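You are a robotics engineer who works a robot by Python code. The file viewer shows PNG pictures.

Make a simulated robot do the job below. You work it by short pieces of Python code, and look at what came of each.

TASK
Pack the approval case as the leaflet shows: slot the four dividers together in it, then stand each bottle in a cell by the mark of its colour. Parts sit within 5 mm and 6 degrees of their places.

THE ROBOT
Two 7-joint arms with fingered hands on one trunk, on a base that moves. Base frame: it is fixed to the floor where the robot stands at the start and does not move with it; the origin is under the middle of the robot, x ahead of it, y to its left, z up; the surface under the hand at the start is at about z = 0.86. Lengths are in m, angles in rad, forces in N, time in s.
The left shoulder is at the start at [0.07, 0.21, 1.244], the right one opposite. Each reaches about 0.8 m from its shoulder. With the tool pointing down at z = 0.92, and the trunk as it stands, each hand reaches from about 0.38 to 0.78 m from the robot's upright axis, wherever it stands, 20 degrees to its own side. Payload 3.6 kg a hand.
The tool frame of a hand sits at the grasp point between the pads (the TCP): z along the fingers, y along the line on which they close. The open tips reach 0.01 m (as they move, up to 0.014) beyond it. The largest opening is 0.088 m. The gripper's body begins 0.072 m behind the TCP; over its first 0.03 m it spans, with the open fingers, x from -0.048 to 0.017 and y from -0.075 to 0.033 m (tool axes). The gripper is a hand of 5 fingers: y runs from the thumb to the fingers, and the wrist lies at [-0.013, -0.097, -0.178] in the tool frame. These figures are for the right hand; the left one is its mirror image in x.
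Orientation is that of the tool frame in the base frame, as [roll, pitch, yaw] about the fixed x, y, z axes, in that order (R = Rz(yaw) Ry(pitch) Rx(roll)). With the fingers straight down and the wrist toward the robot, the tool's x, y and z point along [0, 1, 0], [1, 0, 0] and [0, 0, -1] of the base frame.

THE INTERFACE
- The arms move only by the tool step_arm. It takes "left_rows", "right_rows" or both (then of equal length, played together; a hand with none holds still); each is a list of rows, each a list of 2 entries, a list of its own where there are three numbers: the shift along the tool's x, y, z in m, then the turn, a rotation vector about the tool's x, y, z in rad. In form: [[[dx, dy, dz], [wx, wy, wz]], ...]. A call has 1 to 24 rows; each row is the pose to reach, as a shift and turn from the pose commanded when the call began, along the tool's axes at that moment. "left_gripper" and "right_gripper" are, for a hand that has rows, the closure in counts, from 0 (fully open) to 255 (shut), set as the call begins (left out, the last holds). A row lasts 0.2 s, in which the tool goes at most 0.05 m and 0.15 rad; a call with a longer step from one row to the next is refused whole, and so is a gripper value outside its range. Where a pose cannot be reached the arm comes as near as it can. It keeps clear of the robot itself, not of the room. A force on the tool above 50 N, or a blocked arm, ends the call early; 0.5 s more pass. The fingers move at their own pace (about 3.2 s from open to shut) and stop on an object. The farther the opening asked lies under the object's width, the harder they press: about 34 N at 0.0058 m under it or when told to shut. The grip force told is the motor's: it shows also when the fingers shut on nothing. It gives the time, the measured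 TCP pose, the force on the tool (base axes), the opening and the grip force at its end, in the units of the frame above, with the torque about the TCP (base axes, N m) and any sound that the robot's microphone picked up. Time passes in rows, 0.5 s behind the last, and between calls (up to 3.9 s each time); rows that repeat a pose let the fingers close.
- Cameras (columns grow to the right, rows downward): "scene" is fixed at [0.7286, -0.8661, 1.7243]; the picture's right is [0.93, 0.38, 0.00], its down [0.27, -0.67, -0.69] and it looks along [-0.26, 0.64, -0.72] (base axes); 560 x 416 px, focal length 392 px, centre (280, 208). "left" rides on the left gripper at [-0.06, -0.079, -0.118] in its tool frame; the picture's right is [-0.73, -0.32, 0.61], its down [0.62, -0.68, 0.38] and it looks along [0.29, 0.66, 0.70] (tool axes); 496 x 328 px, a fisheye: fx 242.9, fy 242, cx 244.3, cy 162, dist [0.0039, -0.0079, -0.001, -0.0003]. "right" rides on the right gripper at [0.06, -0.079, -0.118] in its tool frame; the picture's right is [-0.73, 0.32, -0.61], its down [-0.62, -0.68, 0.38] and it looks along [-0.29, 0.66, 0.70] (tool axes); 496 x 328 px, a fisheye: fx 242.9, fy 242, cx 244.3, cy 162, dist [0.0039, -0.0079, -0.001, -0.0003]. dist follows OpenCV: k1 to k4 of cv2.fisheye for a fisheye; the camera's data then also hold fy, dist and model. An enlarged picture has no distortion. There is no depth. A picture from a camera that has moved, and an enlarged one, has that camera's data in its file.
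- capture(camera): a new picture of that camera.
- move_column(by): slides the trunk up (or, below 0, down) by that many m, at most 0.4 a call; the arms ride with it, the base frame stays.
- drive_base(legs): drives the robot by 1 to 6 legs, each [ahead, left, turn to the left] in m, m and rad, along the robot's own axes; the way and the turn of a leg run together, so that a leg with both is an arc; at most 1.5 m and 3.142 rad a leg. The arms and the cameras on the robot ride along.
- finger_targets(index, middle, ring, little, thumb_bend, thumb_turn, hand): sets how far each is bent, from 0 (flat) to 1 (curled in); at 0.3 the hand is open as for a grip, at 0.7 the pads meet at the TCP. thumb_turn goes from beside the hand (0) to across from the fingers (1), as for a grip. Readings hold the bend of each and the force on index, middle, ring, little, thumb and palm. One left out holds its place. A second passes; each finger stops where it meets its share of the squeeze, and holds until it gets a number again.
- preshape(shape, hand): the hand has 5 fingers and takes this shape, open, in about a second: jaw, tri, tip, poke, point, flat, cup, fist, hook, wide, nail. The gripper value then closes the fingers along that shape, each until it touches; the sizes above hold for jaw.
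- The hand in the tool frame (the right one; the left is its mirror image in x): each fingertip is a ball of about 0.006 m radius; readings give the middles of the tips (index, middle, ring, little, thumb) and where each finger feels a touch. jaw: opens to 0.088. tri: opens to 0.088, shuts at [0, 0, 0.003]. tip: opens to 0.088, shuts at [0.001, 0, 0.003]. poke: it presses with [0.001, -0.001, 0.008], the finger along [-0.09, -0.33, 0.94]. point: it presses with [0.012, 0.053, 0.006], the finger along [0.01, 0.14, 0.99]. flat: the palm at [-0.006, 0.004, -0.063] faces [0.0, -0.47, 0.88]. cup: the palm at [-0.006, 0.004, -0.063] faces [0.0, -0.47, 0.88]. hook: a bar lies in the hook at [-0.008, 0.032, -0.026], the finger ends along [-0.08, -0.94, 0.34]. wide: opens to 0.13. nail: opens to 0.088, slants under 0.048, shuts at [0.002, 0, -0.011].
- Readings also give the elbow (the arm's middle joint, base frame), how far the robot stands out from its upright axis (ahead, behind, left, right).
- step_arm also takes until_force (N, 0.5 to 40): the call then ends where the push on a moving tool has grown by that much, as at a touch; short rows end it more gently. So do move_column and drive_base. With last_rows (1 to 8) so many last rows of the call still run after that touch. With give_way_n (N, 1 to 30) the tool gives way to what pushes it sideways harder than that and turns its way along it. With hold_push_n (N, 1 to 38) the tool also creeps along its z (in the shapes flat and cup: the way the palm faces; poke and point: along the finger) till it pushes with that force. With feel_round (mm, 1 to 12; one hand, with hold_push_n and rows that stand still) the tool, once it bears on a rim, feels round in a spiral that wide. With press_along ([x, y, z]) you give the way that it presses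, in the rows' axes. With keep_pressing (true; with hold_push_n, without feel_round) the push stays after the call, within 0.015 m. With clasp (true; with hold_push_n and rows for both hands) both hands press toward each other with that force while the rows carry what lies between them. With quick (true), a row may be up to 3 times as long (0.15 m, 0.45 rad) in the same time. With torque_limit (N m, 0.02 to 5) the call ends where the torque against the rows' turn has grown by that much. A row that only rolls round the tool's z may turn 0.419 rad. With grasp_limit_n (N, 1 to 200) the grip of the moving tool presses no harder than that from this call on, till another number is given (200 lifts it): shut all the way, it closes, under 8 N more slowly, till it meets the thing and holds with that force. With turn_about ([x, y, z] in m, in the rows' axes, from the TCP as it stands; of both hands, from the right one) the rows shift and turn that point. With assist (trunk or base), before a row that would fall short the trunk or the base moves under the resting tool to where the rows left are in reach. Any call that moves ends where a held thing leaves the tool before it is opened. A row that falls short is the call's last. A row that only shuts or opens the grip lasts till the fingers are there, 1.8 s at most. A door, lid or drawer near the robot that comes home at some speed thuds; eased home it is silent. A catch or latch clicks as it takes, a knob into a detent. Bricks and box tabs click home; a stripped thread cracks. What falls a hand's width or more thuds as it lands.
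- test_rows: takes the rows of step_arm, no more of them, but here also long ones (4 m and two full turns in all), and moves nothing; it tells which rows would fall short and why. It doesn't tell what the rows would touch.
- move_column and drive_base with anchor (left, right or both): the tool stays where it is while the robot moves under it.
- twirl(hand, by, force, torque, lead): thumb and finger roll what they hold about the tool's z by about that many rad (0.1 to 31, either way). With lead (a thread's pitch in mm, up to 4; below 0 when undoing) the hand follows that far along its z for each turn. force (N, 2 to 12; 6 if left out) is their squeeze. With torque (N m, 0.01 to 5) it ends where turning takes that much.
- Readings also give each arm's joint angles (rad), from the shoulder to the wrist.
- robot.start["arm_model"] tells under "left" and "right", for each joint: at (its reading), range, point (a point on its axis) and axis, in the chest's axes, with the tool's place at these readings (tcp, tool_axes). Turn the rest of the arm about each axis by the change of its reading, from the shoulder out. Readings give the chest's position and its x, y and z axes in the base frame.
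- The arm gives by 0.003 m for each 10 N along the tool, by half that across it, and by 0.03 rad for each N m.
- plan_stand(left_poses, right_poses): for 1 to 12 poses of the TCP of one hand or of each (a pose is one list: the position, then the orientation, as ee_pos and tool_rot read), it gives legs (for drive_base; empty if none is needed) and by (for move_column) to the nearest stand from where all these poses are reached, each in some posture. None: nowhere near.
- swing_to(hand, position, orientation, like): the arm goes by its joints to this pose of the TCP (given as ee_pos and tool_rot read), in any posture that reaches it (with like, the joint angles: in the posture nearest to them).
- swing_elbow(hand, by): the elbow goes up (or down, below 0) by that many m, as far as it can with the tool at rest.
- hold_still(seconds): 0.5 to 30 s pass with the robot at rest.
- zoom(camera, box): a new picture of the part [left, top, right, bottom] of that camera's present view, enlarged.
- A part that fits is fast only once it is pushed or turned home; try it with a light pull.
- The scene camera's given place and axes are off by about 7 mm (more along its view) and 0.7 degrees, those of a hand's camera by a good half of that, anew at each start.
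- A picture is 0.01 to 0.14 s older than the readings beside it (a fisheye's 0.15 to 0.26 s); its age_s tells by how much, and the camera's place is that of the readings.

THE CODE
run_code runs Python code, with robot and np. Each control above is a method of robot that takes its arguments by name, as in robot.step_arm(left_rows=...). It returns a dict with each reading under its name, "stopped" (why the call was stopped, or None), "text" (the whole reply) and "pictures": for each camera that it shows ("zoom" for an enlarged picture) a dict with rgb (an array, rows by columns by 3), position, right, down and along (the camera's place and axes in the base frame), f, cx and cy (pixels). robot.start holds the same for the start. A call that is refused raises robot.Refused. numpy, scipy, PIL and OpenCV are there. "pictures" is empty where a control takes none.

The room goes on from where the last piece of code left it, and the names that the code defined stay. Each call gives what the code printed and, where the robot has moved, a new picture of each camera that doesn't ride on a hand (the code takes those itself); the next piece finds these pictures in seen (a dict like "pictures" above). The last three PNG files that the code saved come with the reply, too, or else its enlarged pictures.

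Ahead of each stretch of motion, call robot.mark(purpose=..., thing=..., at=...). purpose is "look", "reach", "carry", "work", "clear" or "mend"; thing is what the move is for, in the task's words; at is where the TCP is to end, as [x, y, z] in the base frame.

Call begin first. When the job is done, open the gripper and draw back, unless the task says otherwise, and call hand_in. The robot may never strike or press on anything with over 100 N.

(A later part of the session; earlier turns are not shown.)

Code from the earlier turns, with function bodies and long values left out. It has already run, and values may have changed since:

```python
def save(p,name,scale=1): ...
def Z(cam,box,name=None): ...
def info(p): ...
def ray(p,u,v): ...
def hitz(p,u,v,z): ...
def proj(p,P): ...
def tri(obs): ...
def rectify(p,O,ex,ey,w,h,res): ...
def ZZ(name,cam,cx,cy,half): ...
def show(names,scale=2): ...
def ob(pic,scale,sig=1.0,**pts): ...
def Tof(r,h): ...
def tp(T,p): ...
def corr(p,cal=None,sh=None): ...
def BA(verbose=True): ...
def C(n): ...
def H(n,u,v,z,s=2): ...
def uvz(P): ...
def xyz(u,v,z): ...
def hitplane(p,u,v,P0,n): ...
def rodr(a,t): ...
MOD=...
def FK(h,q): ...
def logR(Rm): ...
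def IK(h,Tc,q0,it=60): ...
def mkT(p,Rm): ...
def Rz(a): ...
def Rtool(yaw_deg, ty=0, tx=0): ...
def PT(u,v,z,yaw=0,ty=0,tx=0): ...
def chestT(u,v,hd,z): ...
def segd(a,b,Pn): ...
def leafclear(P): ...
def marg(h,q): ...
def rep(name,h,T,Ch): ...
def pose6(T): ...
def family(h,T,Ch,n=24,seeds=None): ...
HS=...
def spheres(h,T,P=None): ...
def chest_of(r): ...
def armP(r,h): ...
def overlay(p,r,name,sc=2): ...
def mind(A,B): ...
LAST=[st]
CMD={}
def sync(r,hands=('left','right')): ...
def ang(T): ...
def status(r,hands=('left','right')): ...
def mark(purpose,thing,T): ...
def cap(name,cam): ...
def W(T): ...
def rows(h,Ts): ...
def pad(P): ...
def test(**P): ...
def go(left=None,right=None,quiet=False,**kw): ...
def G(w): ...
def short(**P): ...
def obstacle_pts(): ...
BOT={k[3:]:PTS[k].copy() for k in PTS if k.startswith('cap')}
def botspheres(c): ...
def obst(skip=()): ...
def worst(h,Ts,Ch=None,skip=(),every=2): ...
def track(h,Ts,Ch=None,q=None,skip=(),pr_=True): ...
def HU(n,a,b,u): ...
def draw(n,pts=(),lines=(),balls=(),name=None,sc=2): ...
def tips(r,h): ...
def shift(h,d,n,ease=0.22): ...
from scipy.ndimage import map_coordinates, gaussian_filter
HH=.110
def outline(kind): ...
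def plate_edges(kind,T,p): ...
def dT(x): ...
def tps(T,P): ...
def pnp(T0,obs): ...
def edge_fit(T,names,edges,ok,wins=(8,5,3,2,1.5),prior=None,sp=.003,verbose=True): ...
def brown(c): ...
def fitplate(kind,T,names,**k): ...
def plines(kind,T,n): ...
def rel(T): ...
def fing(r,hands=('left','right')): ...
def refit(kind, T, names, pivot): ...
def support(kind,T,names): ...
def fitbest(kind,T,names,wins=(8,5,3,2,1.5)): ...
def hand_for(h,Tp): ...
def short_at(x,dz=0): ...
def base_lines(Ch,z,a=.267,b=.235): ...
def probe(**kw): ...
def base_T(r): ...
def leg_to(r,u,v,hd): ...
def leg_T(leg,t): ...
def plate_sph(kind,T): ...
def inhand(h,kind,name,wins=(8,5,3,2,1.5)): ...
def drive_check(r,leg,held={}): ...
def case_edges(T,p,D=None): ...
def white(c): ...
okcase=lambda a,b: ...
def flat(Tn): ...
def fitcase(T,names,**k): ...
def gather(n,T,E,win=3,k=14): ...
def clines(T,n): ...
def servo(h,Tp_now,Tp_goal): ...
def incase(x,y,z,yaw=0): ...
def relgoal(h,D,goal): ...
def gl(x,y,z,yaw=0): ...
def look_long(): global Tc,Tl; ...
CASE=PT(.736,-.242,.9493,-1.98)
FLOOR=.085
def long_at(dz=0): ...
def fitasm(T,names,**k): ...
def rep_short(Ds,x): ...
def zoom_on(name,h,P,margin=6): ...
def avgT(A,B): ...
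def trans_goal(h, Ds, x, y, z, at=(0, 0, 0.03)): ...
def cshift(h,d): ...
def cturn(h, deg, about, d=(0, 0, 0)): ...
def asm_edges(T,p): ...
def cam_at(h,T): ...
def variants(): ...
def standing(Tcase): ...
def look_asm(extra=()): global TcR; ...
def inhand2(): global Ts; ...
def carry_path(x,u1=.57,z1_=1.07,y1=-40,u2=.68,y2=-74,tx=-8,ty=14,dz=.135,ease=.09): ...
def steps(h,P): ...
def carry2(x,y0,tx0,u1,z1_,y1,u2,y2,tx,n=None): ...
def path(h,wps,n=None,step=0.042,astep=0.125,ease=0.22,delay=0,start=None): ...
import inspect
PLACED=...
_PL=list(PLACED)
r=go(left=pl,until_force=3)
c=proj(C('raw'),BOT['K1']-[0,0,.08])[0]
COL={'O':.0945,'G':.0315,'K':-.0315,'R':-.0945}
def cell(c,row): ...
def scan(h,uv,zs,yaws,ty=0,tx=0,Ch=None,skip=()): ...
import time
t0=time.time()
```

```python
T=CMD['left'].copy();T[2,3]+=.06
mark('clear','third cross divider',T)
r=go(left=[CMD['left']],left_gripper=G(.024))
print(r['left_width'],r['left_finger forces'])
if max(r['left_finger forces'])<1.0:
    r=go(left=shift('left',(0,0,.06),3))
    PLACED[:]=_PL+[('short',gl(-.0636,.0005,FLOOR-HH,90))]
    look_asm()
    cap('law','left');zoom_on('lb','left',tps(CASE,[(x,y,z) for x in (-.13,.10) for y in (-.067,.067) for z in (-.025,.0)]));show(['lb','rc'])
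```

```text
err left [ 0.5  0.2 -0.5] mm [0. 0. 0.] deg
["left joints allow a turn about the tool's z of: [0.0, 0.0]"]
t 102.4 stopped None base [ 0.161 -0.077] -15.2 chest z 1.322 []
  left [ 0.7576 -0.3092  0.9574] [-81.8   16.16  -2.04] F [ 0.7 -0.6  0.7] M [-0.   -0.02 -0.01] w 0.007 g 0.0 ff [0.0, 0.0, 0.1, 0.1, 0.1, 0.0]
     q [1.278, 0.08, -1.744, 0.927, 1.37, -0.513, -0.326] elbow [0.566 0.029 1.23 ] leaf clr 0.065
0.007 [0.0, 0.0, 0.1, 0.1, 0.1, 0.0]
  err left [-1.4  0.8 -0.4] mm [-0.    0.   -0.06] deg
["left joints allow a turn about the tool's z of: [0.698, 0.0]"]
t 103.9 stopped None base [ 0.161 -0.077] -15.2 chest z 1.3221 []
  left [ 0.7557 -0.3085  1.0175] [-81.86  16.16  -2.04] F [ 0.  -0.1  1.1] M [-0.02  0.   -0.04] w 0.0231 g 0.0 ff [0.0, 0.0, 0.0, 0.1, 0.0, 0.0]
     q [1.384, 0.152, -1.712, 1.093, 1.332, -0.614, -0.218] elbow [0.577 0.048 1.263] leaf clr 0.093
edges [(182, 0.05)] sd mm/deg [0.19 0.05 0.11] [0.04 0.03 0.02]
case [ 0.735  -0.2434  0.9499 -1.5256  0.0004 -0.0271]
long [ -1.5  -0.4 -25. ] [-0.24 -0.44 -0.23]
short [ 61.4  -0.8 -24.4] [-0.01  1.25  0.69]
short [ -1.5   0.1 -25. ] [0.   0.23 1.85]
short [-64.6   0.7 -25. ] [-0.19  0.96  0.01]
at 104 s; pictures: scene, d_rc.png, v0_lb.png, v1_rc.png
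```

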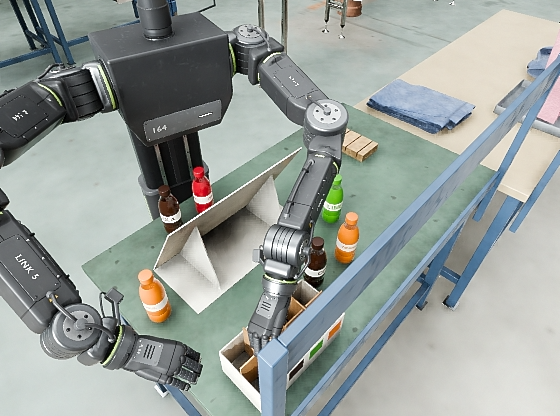

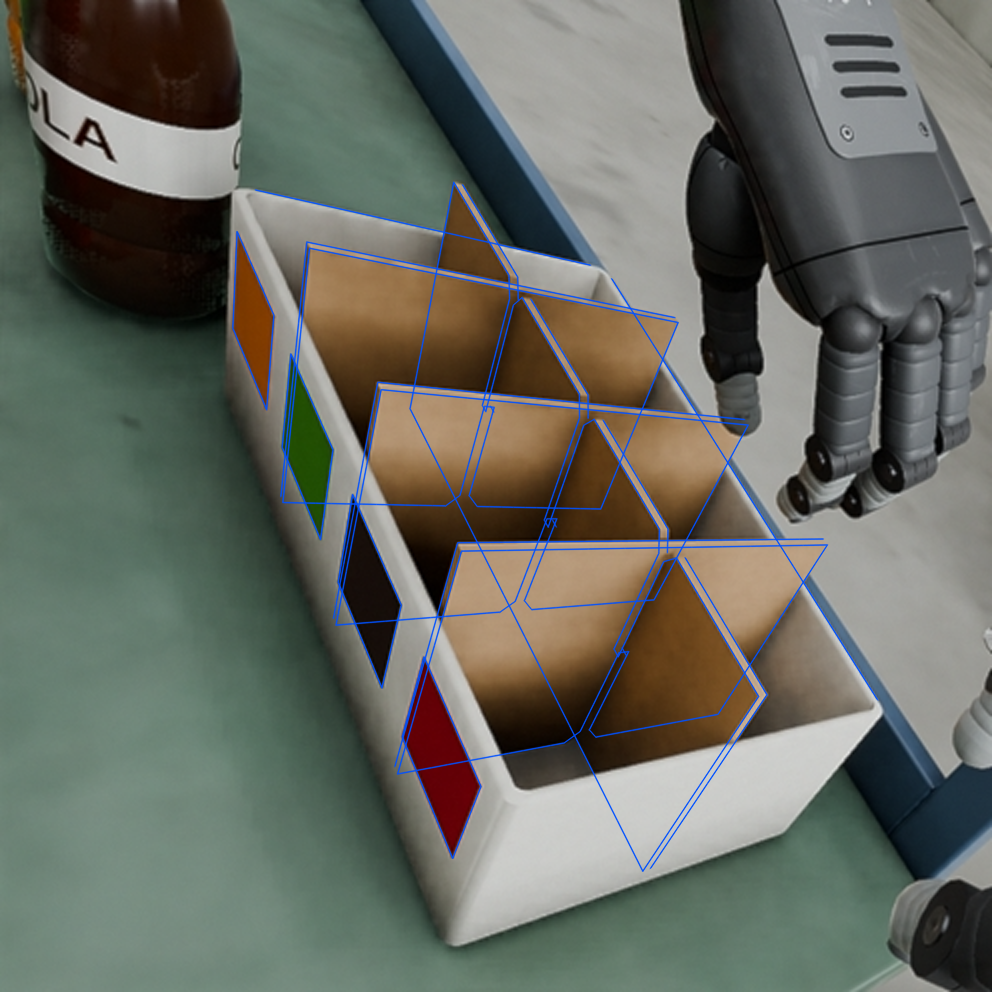

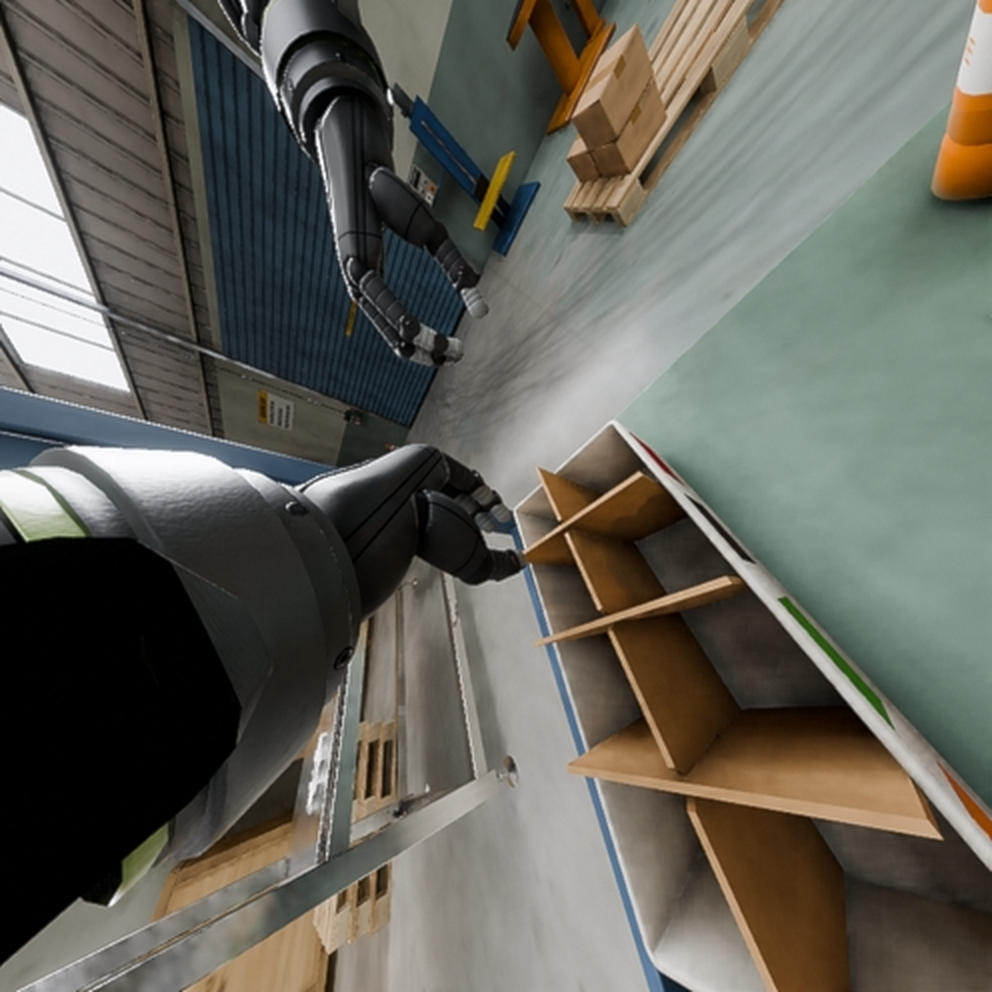

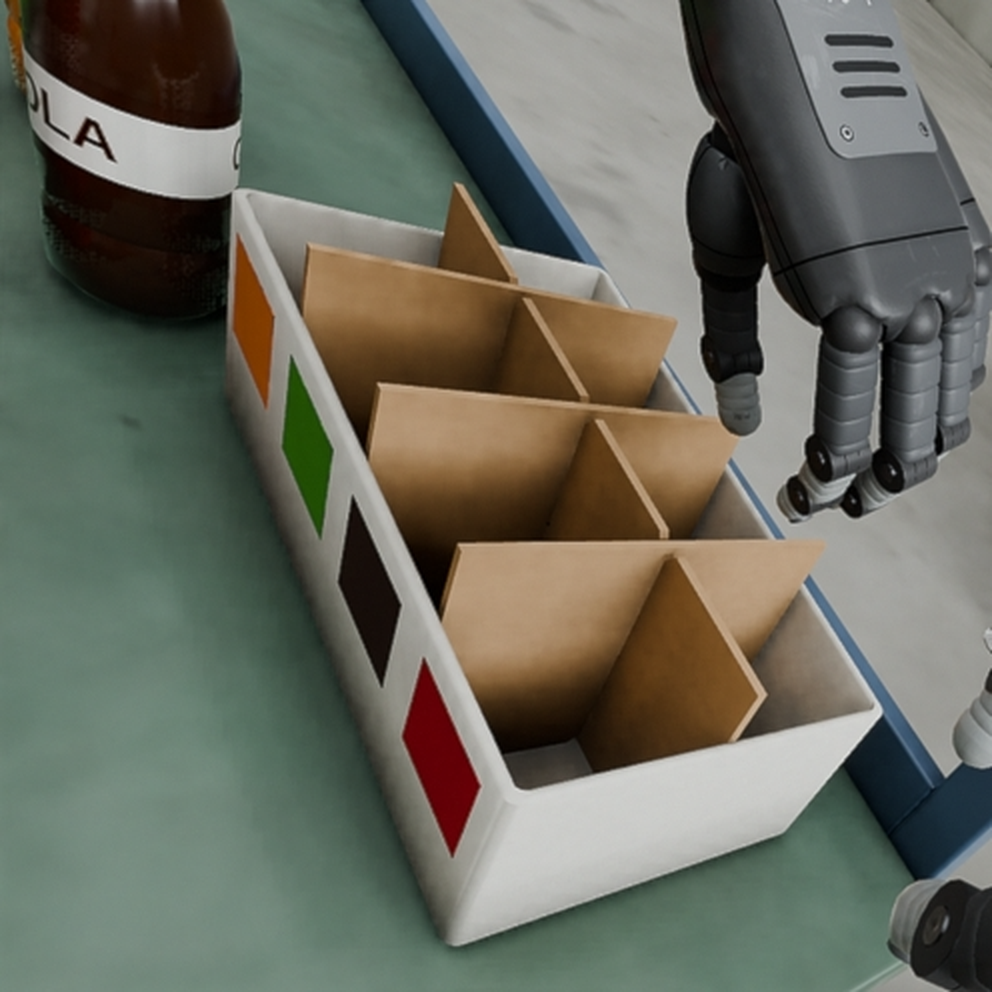

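```python
CASE=PT(.7362,-.2426,.9493,-1.55)
PLACED[:]=[('long',gl(-.001,-.0002,FLOOR-HH,-.5)),('short',gl(.0617,-.0007,FLOOR-HH,91.3)),('short',gl(-.0012,.0002,FLOOR-HH,90.2)),('short',gl(-.0641,.0005,FLOOR-HH,90.7))];_PL=list(PLACED)
b=uvz(BOT['G1'])
pl=path('left',[(.745,-.275,1.07,-82,13,-1),(.70,-.15,1.115,-82,8,0),(.60,.07,1.12,-88,2,0),(b[0],b[1],1.075,-90,0,0)])
print(len(pl),steps('left',pl));o,q=track('left',pl,skip=('G1',));print(short(left=pl))
p2=path('left',[(b[0],b[1],1.02,-90,0,0)],start=pl[-1]);o,q=track('left',p2,q=q,skip=('G1',))
c=cell('G',1)
p3=path('left',[(b[0],b[1],1.08,-90),(b[0]+.012,b[1]-.015,1.18,-86),(b[0]+.05,b[1]-.08,1.212,-78),(c[0]-.035,c[1]+.07,1.212,-55),(c[0],c[1],1.155,-50)],start=p2[-1]);print(len(p3));o,q=track('left',p3,q=q,skip=('G1',))
def held(Ts,skip,dz=.006): 
    O=obst(skip);return np.array([mind(botspheres(T[:3,3]+[0,0,dz]),O) for T in Ts]).round(3)
print(held(p3,('G1',)))
p4=path('left',[(c[0],c[1],1.024,-50)],start=p3[-1]);o,q=track('left',p4,q=q,skip=('G1',))
```

```text
18 (np.float64(0.04031039225528949), np.float64(0.030901635712227402))
0 [  0.76  -0.31   1.02 -81.82  15.9   -1.95] hand 0.078 arm 0.091 e 0.000 m 0.55 [0.58 0.04 1.26] [ 1.4  0.1 -1.7  1.1  1.4 -0.6 -0.2]
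1 [  0.75  -0.3    1.04 -81.88  15.15  -1.68] hand 0.084 arm 0.094 e 0.000 m 0.58 [0.58 0.05 1.27] [ 1.4  0.2 -1.7  1.1  1.4 -0.7 -0.2]
2 [  0.75  -0.29   1.06 -81.97  13.92  -1.26] hand 0.091 arm 0.095 e 0.000 m 0.64 [0.59 0.07 1.28] [ 1.5  0.2 -1.7  1.2  1.4 -0.7 -0.2]
3 [  0.74  -0.26   1.08 -82.    12.2   -0.8 ] hand 0.090 arm 0.099 e 0.000 m 0.66 [0.59 0.1  1.3 ] [ 1.5  0.3 -1.7  1.4  1.4 -0.8 -0.2]
4 [  0.73  -0.23   1.1  -82.    10.66  -0.41] hand 0.097 arm 0.106 e 0.000 m 0.63 [0.59 0.14 1.31] [ 1.5  0.5 -1.7  1.5  1.4 -0.8 -0.1]
5 [  0.72  -0.19   1.11 -82.     9.35  -0.13] hand 0.105 arm 0.115 e 0.000 m 0.60 [0.58 0.18 1.31] [ 1.6  0.6 -1.7  1.6  1.5 -0.8 -0.1]
6 [  0.7   -0.15   1.11 -82.     8.11  -0.  ] hand 0.116 arm 0.125 e 0.000 m 0.58 [0.57 0.21 1.32] [ 1.6  0.7 -1.7  1.8  1.5 -0.8 -0.1]
7 [  0.69  -0.12   1.12 -82.29   6.92   0.  ] hand 0.111 arm 0.136 e 0.000 m 0.58 [0.56 0.25 1.32] [ 1.6  0.8 -1.6  1.9  1.5 -0.8 -0.2]
8 [  0.67  -0.08   1.12 -83.11   5.82   0.  ] hand 0.106 arm 0.148 e 0.000 m 0.55 [0.54 0.28 1.32] [ 1.6  1.  -1.6  2.   1.6 -0.8 -0.2]
9 [  0.65  -0.04   1.12 -84.27   4.8    0.  ] hand 0.106 arm 0.159 e 0.000 m 0.47 [0.51 0.32 1.32] [ 1.6  1.1 -1.6  2.   1.6 -0.9 -0.3]
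10 [  0.64  -0.01   1.12 -85.58   3.84  -0.  ] hand 0.106 arm 0.160 e 0.000 m 0.40 [0.48 0.34 1.32] [ 1.6  1.2 -1.6  2.1  1.7 -0.9 -0.4]
11 [  0.62   0.03   1.12 -86.86   2.94   0.  ] hand 0.111 arm 0.160 e 0.000 m 0.35 [0.45 0.37 1.32] [ 1.5  1.4 -1.6  2.2  1.8 -0.9 -0.6]
12 [  0.6    0.07   1.12 -87.92   2.08   0.  ] hand 0.105 arm 0.165 e 0.000 m 0.32 [0.41 0.39 1.32] [ 1.5  1.5 -1.6  2.2  1.9 -1.  -0.7]
13 [  0.59   0.1    1.11 -88.72   1.28   0.  ] hand 0.088 arm 0.166 e 0.000 m 0.31 [0.38 0.4  1.32] [ 1.5  1.6 -1.6  2.2  2.  -1.  -0.9]
14 [  0.57   0.13   1.1  -89.32   0.68   0.  ] hand 0.073 arm 0.165 e 0.000 m 0.32 [0.35 0.41 1.32] [ 1.5  1.7 -1.7  2.2  2.  -1.  -1. ]
15 [  0.56   0.15   1.09 -89.71   0.29  -0.  ] hand 0.067 arm 0.166 e 0.000 m 0.33 [0.34 0.41 1.32] [ 1.5  1.7 -1.7  2.2  2.  -1.  -1.1]
16 [  0.56   0.16   1.08 -89.93   0.07   0.  ] hand 0.068 arm 0.168 e 0.000 m 0.35 [0.33 0.41 1.32] [ 1.5  1.8 -1.7  2.2  2.  -1.  -1.1]
17 [  0.56   0.17   1.08 -90.     0.     0.  ] hand 0.069 arm 0.169 e 0.000 m 0.35 [0.32 0.41 1.32] [ 1.5  1.8 -1.7  2.2  2.  -1.  -1.2]
(18, ['every row is in reach'])
0 [  0.56   0.17   1.05 -90.     0.     0.  ] hand 0.072 arm 0.155 e 0.000 m 0.38 [0.33 0.41 1.32] [ 1.4  1.8 -1.8  2.1  2.  -0.9 -1.2]
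1 [  0.56   0.17   1.02 -90.     0.     0.  ] hand 0.081 arm 0.143 e 0.000 m 0.41 [0.34 0.41 1.32] [ 1.4  1.7 -1.8  2.1  2.  -0.9 -1.3]
19
0 [  0.56   0.17   1.02 -90.     0.     0.  ] hand 0.079 arm 0.145 e 0.000 m 0.41 [0.34 0.41 1.32] [ 1.4  1.7 -1.8  2.1  2.  -0.9 -1.3]
1 [  0.56   0.17   1.04 -90.     0.     0.  ] hand 0.074 arm 0.151 e 0.000 m 0.39 [0.34 0.41 1.32] [ 1.4  1.7 -1.8  2.1  2.  -0.9 -1.2]
2 [  0.56   0.17   1.06 -90.     0.     0.  ] hand 0.070 arm 0.163 e 0.000 m 0.36 [0.33 0.41 1.32] [ 1.4  1.8 -1.7  2.2  2.  -1.  -1.2]
3 [  0.56   0.17   1.1  -89.82   0.     0.  ] hand 0.066 arm 0.183 e 0.000 m 0.33 [0.32 0.41 1.32] [ 1.5  1.8 -1.7  2.2  2.1 -1.1 -1.1]
4 [  0.56   0.16   1.14 -88.57   0.     0.  ] hand 0.079 arm 0.208 e 0.000 m 0.24 [0.32 0.41 1.32] [ 1.5  1.8 -1.6  2.2  2.1 -1.2 -1. ]
5 [  0.57   0.15   1.18 -86.17   0.     0.  ] hand 0.107 arm 0.214 e 0.000 m 0.17 [0.33 0.41 1.32] [ 1.6  1.8 -1.5  2.2  2.1 -1.2 -0.9]
6 [  0.58   0.13   1.2  -82.3    0.     0.  ] hand 0.135 arm 0.211 e 0.000 m 0.18 [0.36 0.41 1.33] [ 1.6  1.7 -1.4  2.2  2.1 -1.2 -0.7]
7 [  0.6    0.09   1.21 -78.37   0.     0.  ] hand 0.156 arm 0.208 e 0.000 m 0.22 [0.4  0.39 1.33] [ 1.6  1.5 -1.4  2.2  2.  -1.2 -0.5]
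8 [  0.62   0.06   1.21 -74.39   0.     0.  ] hand 0.168 arm 0.201 e 0.000 m 0.27 [0.43 0.38 1.33] [ 1.6  1.4 -1.4  2.1  1.9 -1.1 -0.3]
9 [  0.64   0.02   1.21 -70.52   0.     0.  ] hand 0.157 arm 0.193 e 0.000 m 0.30 [0.47 0.36 1.33] [ 1.6  1.3 -1.4  2.1  1.8 -1.1 -0.2]
10 [  0.66  -0.02   1.21 -66.78   0.     0.  ] hand 0.136 arm 0.180 e 0.000 m 0.32 [0.5  0.33 1.34] [ 1.6  1.2 -1.4  2.   1.7 -1.1 -0. ]
11 [  0.68  -0.05   1.21 -63.17   0.     0.  ] hand 0.115 arm 0.167 e 0.000 m 0.33 [0.52 0.3  1.34] [ 1.7  1.  -1.5  2.   1.6 -1.1  0.1]
12 [  0.7   -0.09   1.21 -59.72   0.     0.  ] hand 0.095 arm 0.154 e 0.000 m 0.33 [0.55 0.27 1.34] [ 1.7  0.9 -1.5  1.9  1.5 -1.1  0.2]
13 [  0.72  -0.12   1.21 -56.49   0.     0.  ] hand 0.075 arm 0.141 e 0.000 m 0.33 [0.57 0.23 1.35] [ 1.7  0.8 -1.5  1.8  1.5 -1.1  0.3]
14 [  0.74  -0.16   1.21 -53.63   0.     0.  ] hand 0.056 arm 0.126 e 0.000 m 0.34 [0.58 0.19 1.35] [ 1.7  0.6 -1.5  1.6  1.4 -1.1  0.4]
15 [  0.75  -0.18   1.19 -51.83   0.     0.  ] hand 0.045 arm 0.108 e 0.000 m 0.37 [0.59 0.17 1.34] [ 1.6  0.5 -1.5  1.5  1.4 -1.   0.4]
16 [  0.76  -0.2    1.17 -50.78   0.     0.  ] hand 0.037 arm 0.097 e 0.000 m 0.40 [0.59 0.15 1.33] [ 1.6  0.5 -1.6  1.5  1.4 -1.   0.4]
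17 [  0.77  -0.21   1.16 -50.19   0.     0.  ] hand 0.035 arm 0.090 e 0.000 m 0.42 [0.59 0.14 1.33] [ 1.6  0.5 -1.6  1.4  1.3 -1.   0.4]
18 [  0.77  -0.21   1.16 -50.     0.     0.  ] hand 0.035 arm 0.088 e 0.000 m 0.43 [0.59 0.14 1.33] [ 1.6  0.4 -1.6  1.4  1.3 -1.   0.4]
[0.057 0.058 0.058 0.059 0.068 0.072 0.069 0.049 0.035 0.04  0.022 0.017
 0.035 0.066 0.095 0.086 0.085 0.086 0.087]
0 [  0.77  -0.21   1.13 -50.     0.     0.  ] hand 0.040 arm 0.085 e 0.000 m 0.46 [0.59 0.13 1.32] [ 1.6  0.4 -1.6  1.4  1.3 -0.9  0.4]
1 [  0.77  -0.21   1.09 -50.     0.     0.  ] hand 0.060 arm 0.084 e 0.000 m 0.53 [0.59 0.13 1.3 ] [ 1.5  0.4 -1.6  1.4  1.2 -0.9  0.5]
2 [  0.77  -0.21   1.05 -50.     0.     0.  ] hand 0.076 arm 0.085 e 0.000 m 0.60 [0.59 0.13 1.28] [ 1.4  0.4 -1.6  1.4  1.2 -0.8  0.5]
3 [  0.77  -0.21   1.02 -50.     0.     0.  ] hand 0.084 arm 0.084 e 0.000 m 0.64 [0.59 0.13 1.26] [ 1.4  0.4 -1.7  1.3  1.2 -0.8  0.5]
at 104 s; pictures: scene
```

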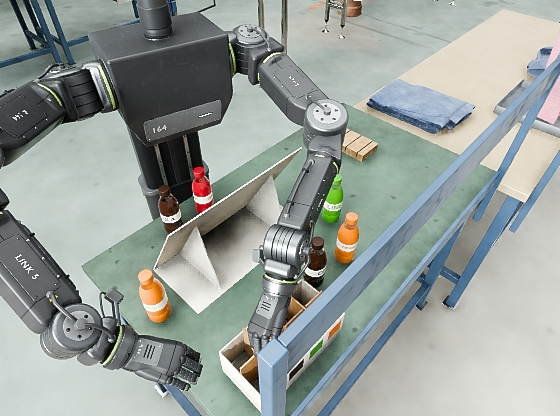

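```python
mark('reach','green bottle',PT(b[0],b[1],1.02))
r=go(left=pl,left_gripper=0)
r=robot.preshape(shape='tri',hand='left');status(r,['left']);fing(r,['left'])
cap('law','left')
def ring(T,z,r_,n=24):
    a=np.linspace(0,2*np.pi,n+1);return tps(T,np.c_[r_*np.cos(a),r_*np.sin(a),np.full(n+1,z)])
def botT(c): return PT(*uvz(c))
def blines(T): return [ring(T,0,.0145),ring(T,.017,.0145),ring(T,.16,.027)]
Tb=botT(BOT['G1'])
zoom_on('la','left',np.concatenate(blines(Tb)),8);draw('la',lines=blines(Tb))
show(['law','la'])
```

```text
err left [-4.8  2.3 -2.3] mm [-0.09 -0.    0.35] deg
["left joints allow a turn about the tool's z of: [0.698, -0.873]"]
t 108.6 stopped None base [ 0.161 -0.077] -15.2 chest z 1.3215 []
  left [0.5511 0.1705 1.0727] [-89.65   0.    -0.09] F [-0.6  0.7  0.6] M [ 0.02 -0.01 -0.02] w 0.0812 g 0.0 ff [0.0, 0.1, 0.1, 0.0, 0.1, 0.0]
     q [1.482, 1.808, -1.742, 2.178, 2.042, -1.011, -1.166] elbow [0.317 0.413 1.318] leaf clr 0.172
t 109.8 stopped None base [ 0.161 -0.077] -15.2 chest z 1.3215 []
  left [0.5512 0.1703 1.0727] [-89.65   0.    -0.09] F [ 0.2 -0.3  0.2] M [-0.01  0.02  0.02] w 0.0812 g 0.0 ff [0.1, 0.0, 0.0, 0.0, 0.0, 0.0]
     q [1.482, 1.808, -1.742, 2.178, 2.042, -1.009, -1.166] elbow [0.317 0.413 1.318] leaf clr 0.172
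left bend [0.31, 0.3, 0.93, 0.92, 0.34, 0.97] ff [0.1, 0.0, 0.0, 0.0, 0.0, 0.0] 
  tips [[-0.0068, 0.0483, 0.002], [0.0067, 0.0501, 0.0043], [0.0219, -0.0062, -0.0443], [0.0312, -0.0067, -0.0465], [0.0002, -0.0498, 0.0012]] 
  touch None
at 110 s; pictures: scene, d_la.png, v0_law.png, v1_la.png
```

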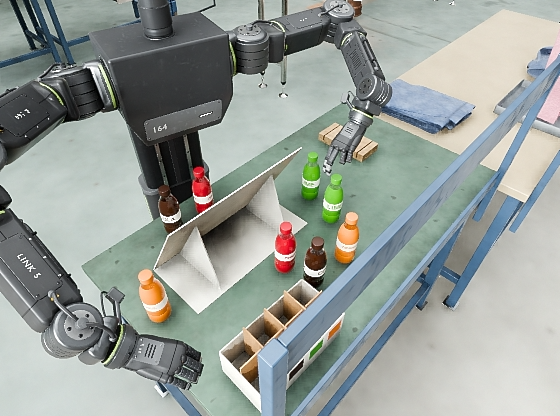

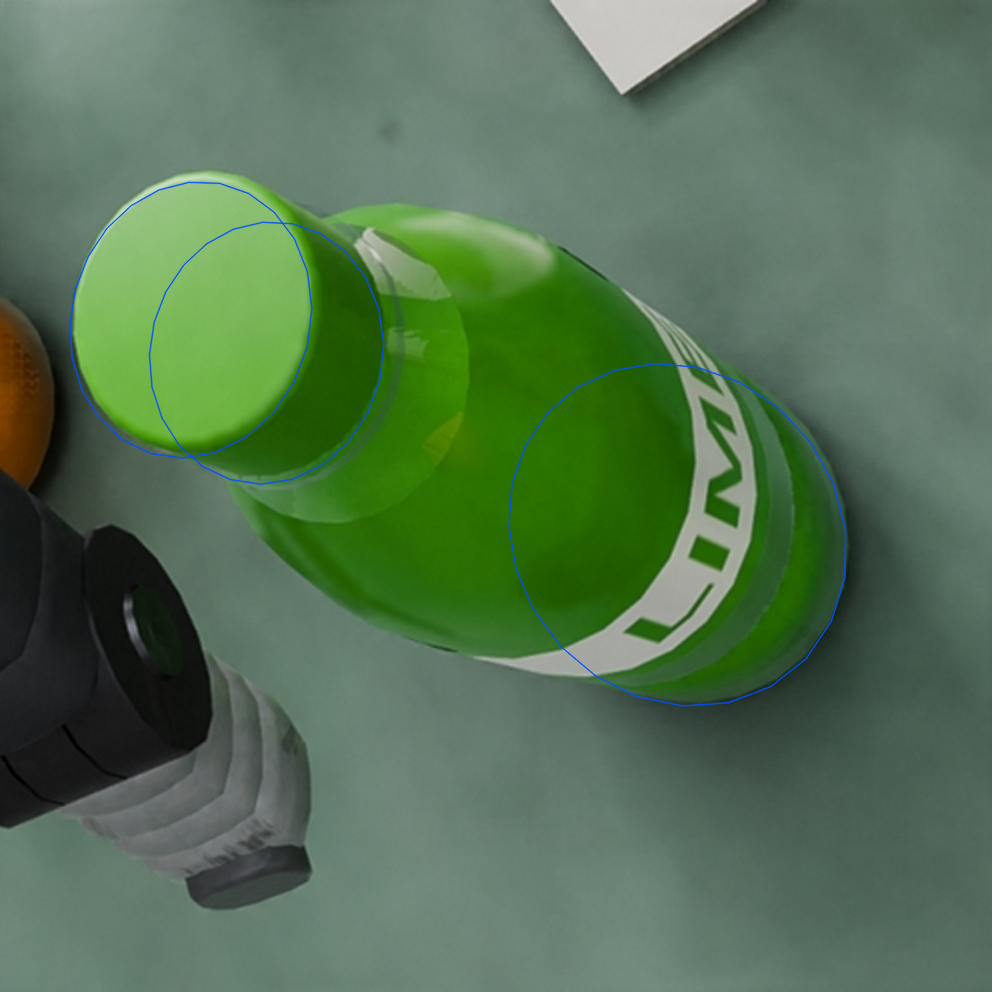

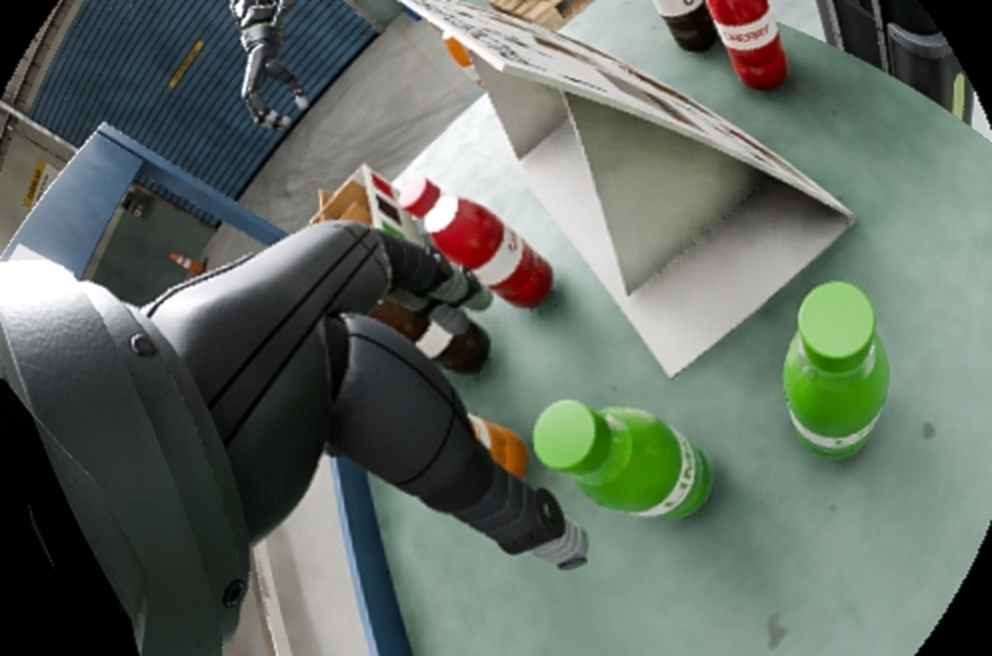

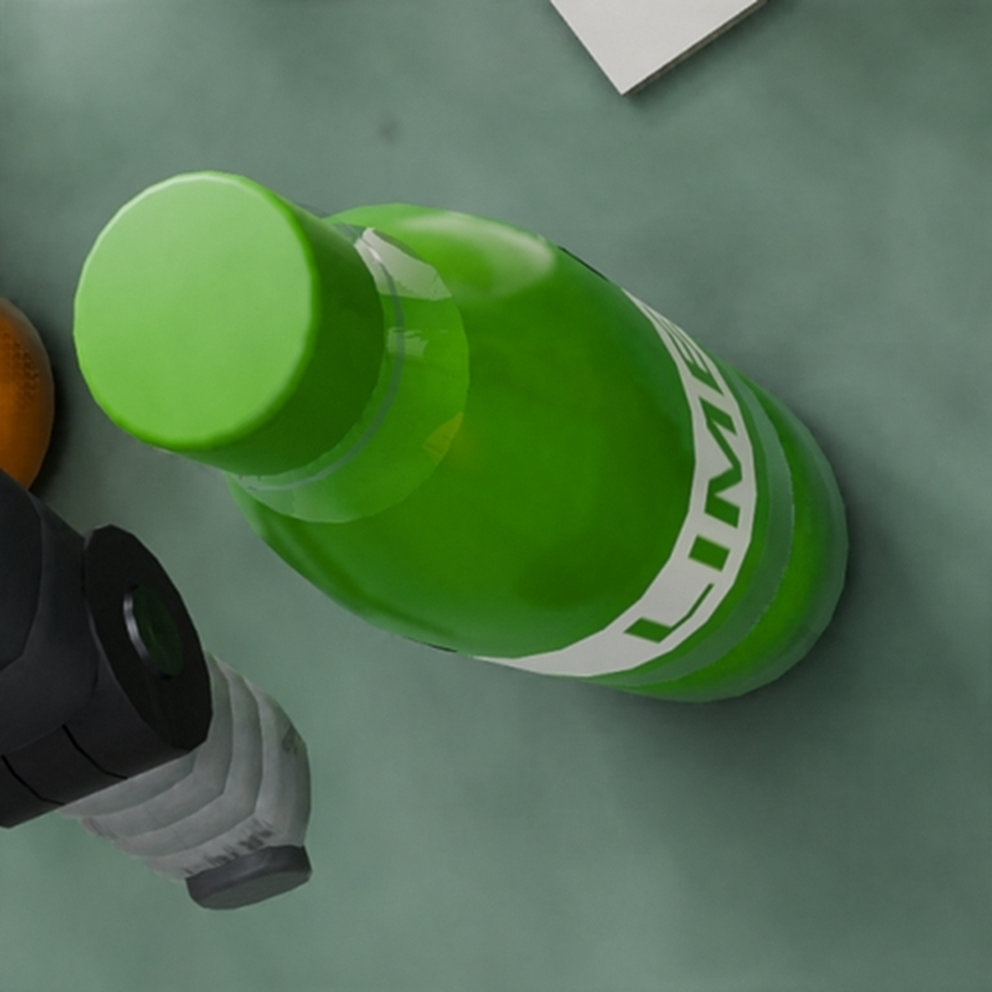

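```python
cap('sc','scene');cap('raw','right')
c=proj(C('sc'),BOT['G1']-[0,0,.08])[0];ZZ('g1','scene',c[0],c[1],35)
c=proj(C('sc'),BOT['R1']-[0,0,.08])[0];ZZ('r1s','scene',c[0],c[1],35)
zoom_on('r1','right',np.concatenate(blines(botT(BOT['R1']))),4)
def band(n,T,r_):
    p=C(n);im=np.asarray(p['rgb']).astype(float);c=tp(np.linalg.inv(T),p['position']);a0=np.arctan2(c[1],c[0]);out=[]
    zs=np.arange(.06,.13,.0002)
    for da in np.radians([-60,-40,-20,0,20,40,60]):
        X=tps(T,np.c_[np.full(len(zs),r_*np.cos(a0+da)),np.full(len(zs),r_*np.sin(a0+da)),zs]);q=proj(p,X)-.5
        v=map_coordinates(im[...,2],[q[:,1],q[:,0]],order=1);th=(v.max()+np.percentile(v,20))/2;i=np.where(v>th)[0];out.append((zs[i[0]],zs[i[-1]]))
    return (np.array(out).T*1000).round(1)
for n,k in (('la','G1'),('g1','G1'),('r1','R1'),('r1s','R1'),('o2','O2')):
    print(n,band(n,botT(BOT[k]),.027))
def blines(T): return [ring(T,0,.0145),ring(T,.017,.0145),ring(T,.158,.027),ring(T,.085,.027),ring(T,.106,.027)]
draw('r1',lines=blines(botT(BOT['R1'])));draw('r1s',lines=blines(botT(BOT['R1'])));draw('g1',lines=blines(botT(BOT['G1'])))
```

```text
la [[ 90.2  84.6  83.   81.4  80.8  79.2  76.4]
 [118.4 112.2 110.4 108.4 108.  106.  104. ]]
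g1 [[ 80.8  80.6  81.   81.   81.4  81.6  82.8]
 [107.8 107.8 108.2 108.  108.6 108.8 110.2]]
r1 [[ 80.6  81.2  81.4  81.6  82.   82.4  83.2]
 [107.8 108.2 108.6 109.  109.2 109.6 110.8]]
r1s [[ 79.8  80.   80.4  81.   81.2  81.8  83.2]
 [106.6 107.  107.2 107.8 108.4 109.2 110.8]]
o2 [[ 80.4  80.   80.4  80.2  80.6  80.6  81.6]
 [127.6 107.4 107.4 107.4 107.6 107.8 108.8]]
at 110 s; pictures: d_r1.png, d_r1s.png, d_g1.png
```

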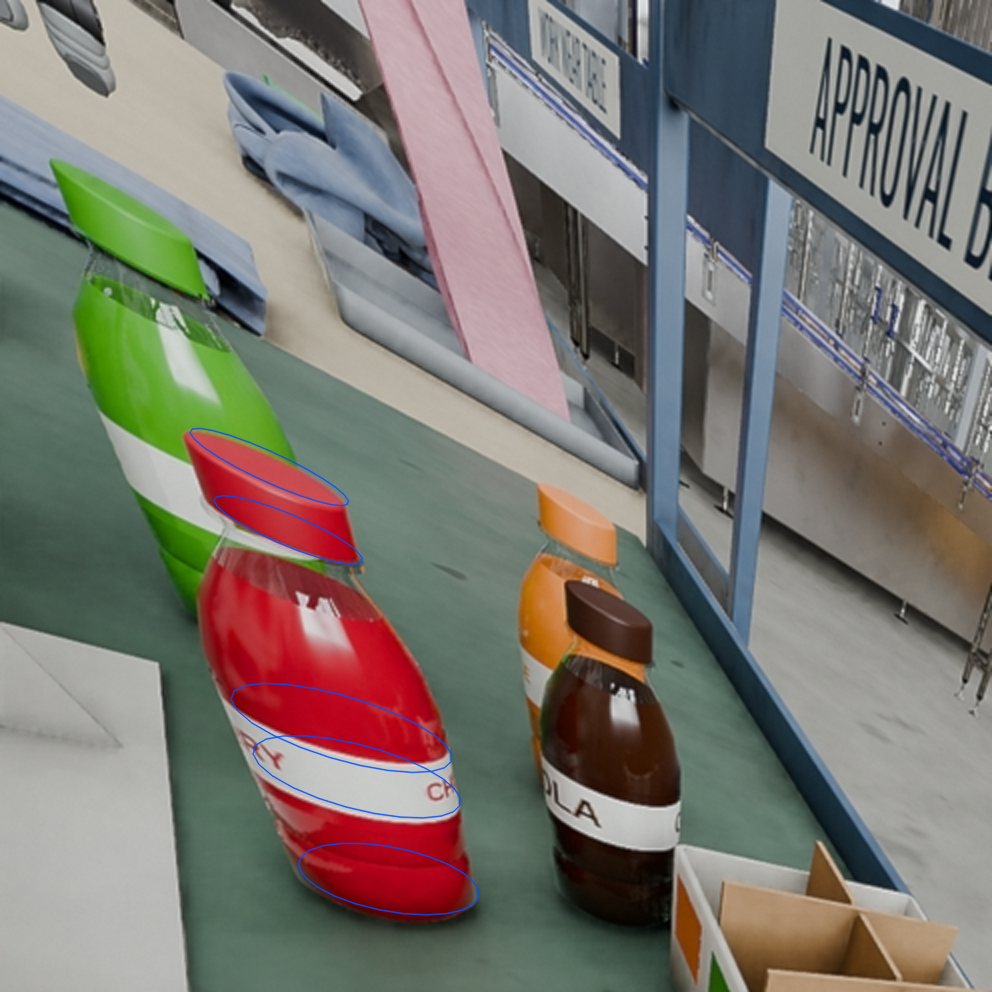

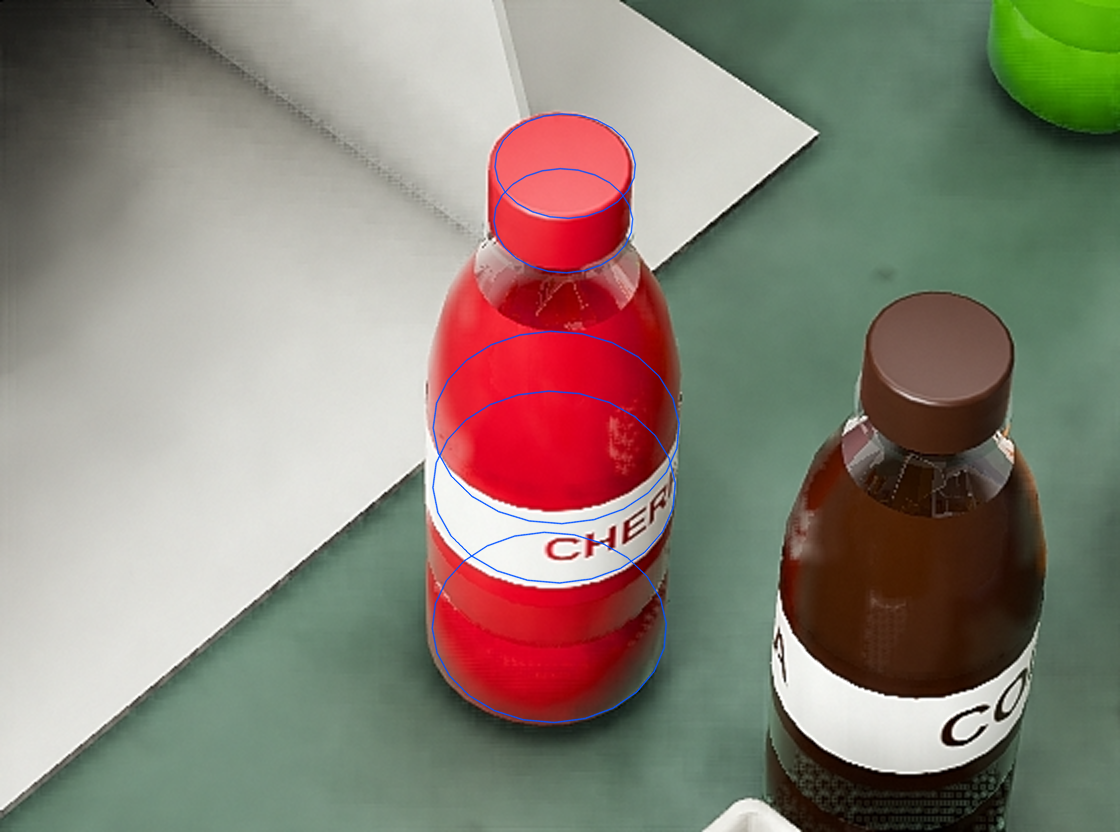

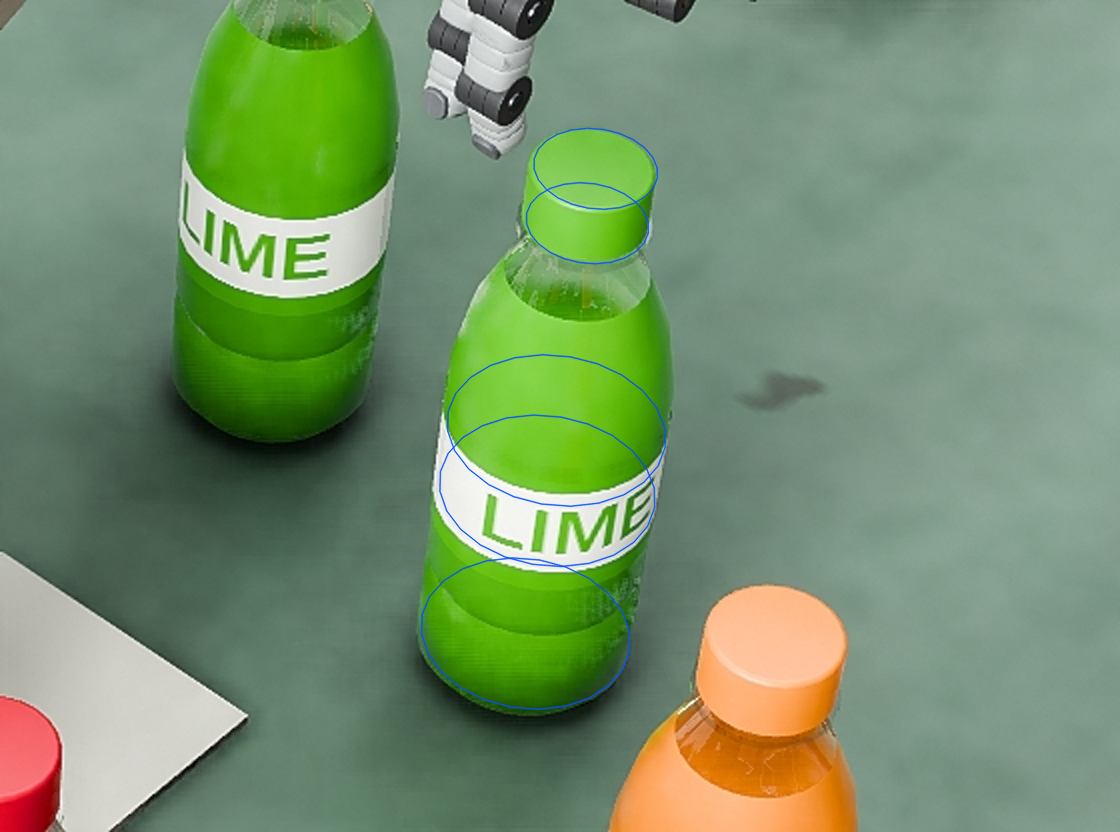

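```python
RB,RC=.0277,.0148
def arc(z,r_,a0,a1,n):
    a=np.linspace(a0,a1,n+1);P=np.c_[r_*np.cos(a),r_*np.sin(a),np.full(n+1,z)];return np.stack([P[:-1],P[1:]],1)
def bot_edges(T,p,cap_=True,label=True):
    c=tp(np.linalg.inv(T),p['position']);a0=np.arctan2(c[1],c[0]);d=np.hypot(*c[:2]);E=[]
    def sides(r_,z0,z1):
        al=np.arccos(r_/d);return np.array([[(r_*np.cos(a0+s*al),r_*np.sin(a0+s*al),z) for z in (z0,z1)] for s in (-1,1)])
    if label:
        al=np.arccos(RB/d)-.15;E+=[arc(.080,RB,a0-al,a0+al,40),arc(.1072,RB,a0-al,a0+al,40),sides(RB,.083,.105)]
    if cap_:
        al=np.arccos(RC/d);E+=[arc(.0008,RC-.0002,a0+al,a0+2*np.pi-al,30),arc(.016,RC,a0-al+.15,a0+al-.15,24),sides(RC,.002,.008),sides(RC,.008,.015)]
    return np.concatenate(E)
def upright(Tn): return Tn[:2,2]/.002
def fitbot(T,names,wins=(10,7,5,3,2,1.5),prior=None,cap_=True,label=True,**k):
    return edge_fit(T,names,lambda T,p:bot_edges(T,p,cap_,label),lambda a,b:np.ones(len(a),bool),wins=wins,prior=prior,**k)
def blines(T,n=None):
    L=[ring(T,.158,.0272)]
    return L+([ring(T,0,RC),ring(T,.016,RC),ring(T,.08,RB),ring(T,.1072,RB)] if n is None else [tps(T,e) for e in bot_edges(T,C(n))])
def look_bot(h,T,standing_=True,wins=(14,10,7,5,3,2,1.5)):
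    s=h[0];cap(s+'aw',h);zoom_on(s+'a',h,np.concatenate(blines(T)),8)
    pri=(lambda Tn:np.r_[upright(Tn),(Tn[2,3]-T[2,3])/.001]) if standing_ else None
    Tn=fitbot(T,[s+'a'],wins,pri);draw(s+'a',lines=blines(Tn,s+'a'))
    g=np.linalg.inv(Tof(LAST[0],h))@Tn
    print(' bottle top',uvz(Tn[:3,3]),'foot',uvz(tp(Tn,(0,0,.165))),'| in tool: top',(g[:3,3]*1000).round(1),'foot',(tp(g,(0,0,.165))*1000).round(1))
    return Tn
Tb=look_bot('left',botT(BOT['G1']))
b=uvz(Tb[:3,3]);sync(r,['left'])
pl=path('left',[(b[0],b[1],1.05,-90),(b[0],b[1],1.0205,-90)],n=4)
r=go(left=pl,left_gripper=G(.052));fing(r,['left'])
Tb=look_bot('left',Tb)
```

```text
edges [(149, 0.17)] sd mm/deg [0.26 0.13 0.48] [0.03 0.05 1.5 ]
 bottle top [0.5545 0.1683 1.0278] foot [0.5552 0.1678 0.8628] | in tool: top [ 3.3  1.9 44.9] foot [  3.9   2.2 209.9]
  err left [ 0.4 -2.   1.6] mm [-0.09  0.17 -0.22] deg
["left joints allow a turn about the tool's z of: [1.571, -0.698]"]
t 111.7 stopped None base [ 0.161 -0.077] -15.2 chest z 1.3215 []
  left [0.5549 0.1663 1.0221] [-90.22  -0.17  -0.09] F [0.6 0.4 0. ] M [ 0.01  0.01 -0.02] w 0.053 g 0.2 ff [0.0, 0.1, 0.0, 0.0, 0.0, 0.0]
     q [1.4, 1.731, -1.843, 2.114, 2.026, -0.86, -1.26] elbow [0.337 0.409 1.315] leaf clr 0.147
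left bend [0.47, 0.47, 0.95, 0.96, 0.45, 0.99] ff [0.0, 0.1, 0.0, 0.0, 0.0, 0.0] 
  tips [[-0.0067, 0.0304, 0.0025], [0.0069, 0.0306, 0.0033], [0.0207, -0.006, -0.0467], [0.031, -0.0077, -0.0517], [0.0, -0.032, 0.0032]] 
  touch None
edges [(136, 0.15)] sd mm/deg [0.22 0.04 0.27] [0.02 0.05 1.49]
 bottle top [0.5545 0.1674 1.0259] foot [0.5551 0.1674 0.8609] | in tool: top [-0.4 -1.1 -3.8] foot [  0.7  -1.3 161.2]
at 112 s; pictures: scene, d_la.png
```

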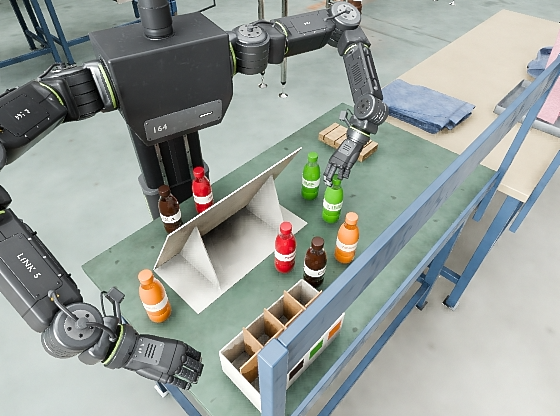

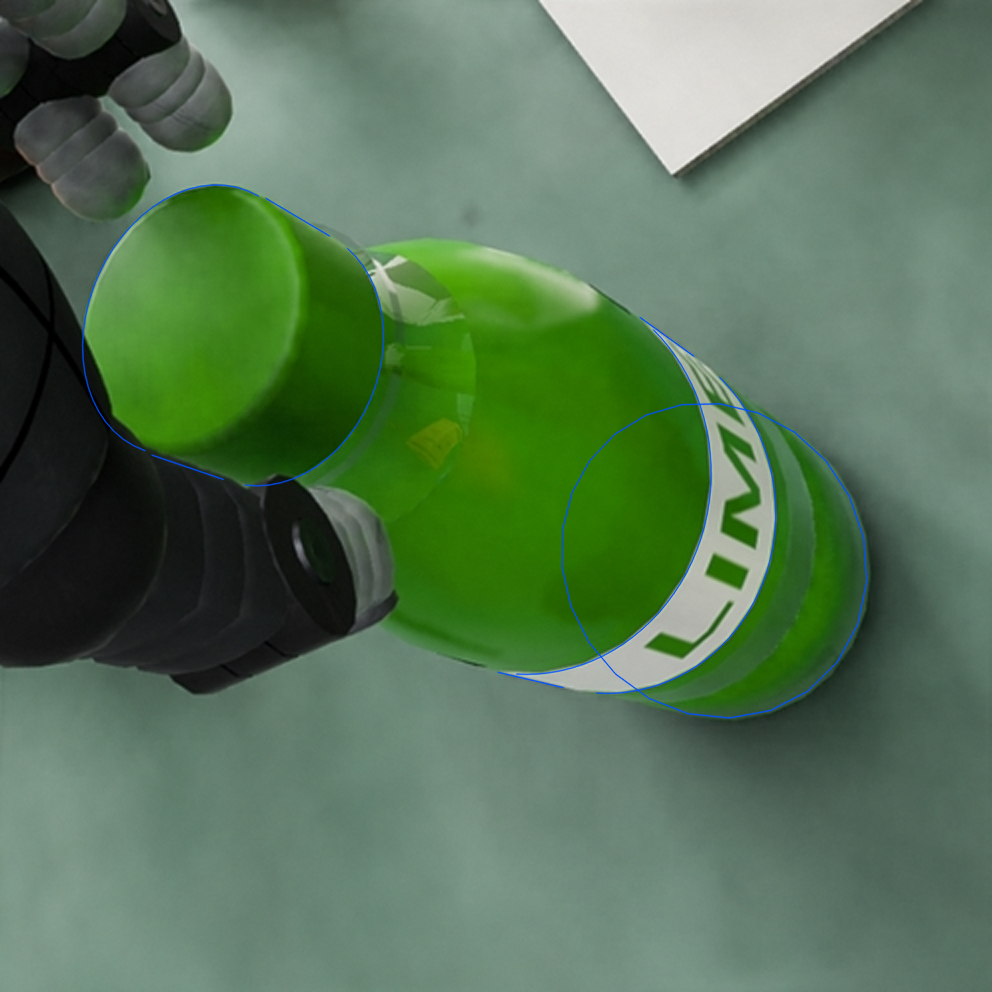

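```python
sync(r,['left'])
pl=shift('left',(0,0,-.0025),2);pl+=[pl[-1]]*4
r=go(left=pl,left_gripper=255,grasp_limit_n=20);fing(r,['left'])
Tb=look_bot('left',Tb,False)
```

```text
err left [ 0.8 -0.5 -0.8] mm [-0.  0.  0.] deg
["left joints allow a turn about the tool's z of: [1.571, -0.698]"]
t 113.5 stopped None base [ 0.161 -0.077] -15.2 chest z 1.3214 []
  left [0.5557 0.1658 1.0188] [-90.22  -0.17  -0.09] F [-1.3  0.8 -0.1] M [ 0.01 -0.01  0.02] w 0.0201 g 20.3 ff [9.6, 8.7, 0.0, 0.0, 18.8, 0.0]
     q [1.396, 1.721, -1.848, 2.105, 2.026, -0.852, -1.264] elbow [0.342 0.41  1.318] leaf clr 0.146
left bend [0.61, 0.62, 0.97, 0.98, 0.59, 1.0] ff [9.6, 8.7, 0.0, 0.0, 18.8, 0.0] 
  tips [[-0.0085, 0.016, 0.003], [0.0087, 0.0152, 0.0036], [0.0215, -0.0058, -0.049], [0.0304, -0.0075, -0.0538], [-0.0012, -0.0192, 0.0017]] 
  touch [[-0.0056, 0.013, 0.0035], [0.0057, 0.0132, 0.0037], None, None, [-0.0004, -0.0145, 0.0023]]
edges [(128, 0.13)] sd mm/deg [0.13 0.2  0.28] [0.04 0.04 1.61]
 bottle top [0.5561 0.1675 1.0268] foot [0.5559 0.1671 0.8618] | in tool: top [ 0.3 -1.6 -8. ] foot [  0.7  -1.5 157. ]
at 113 s; pictures: scene, d_la.png
```

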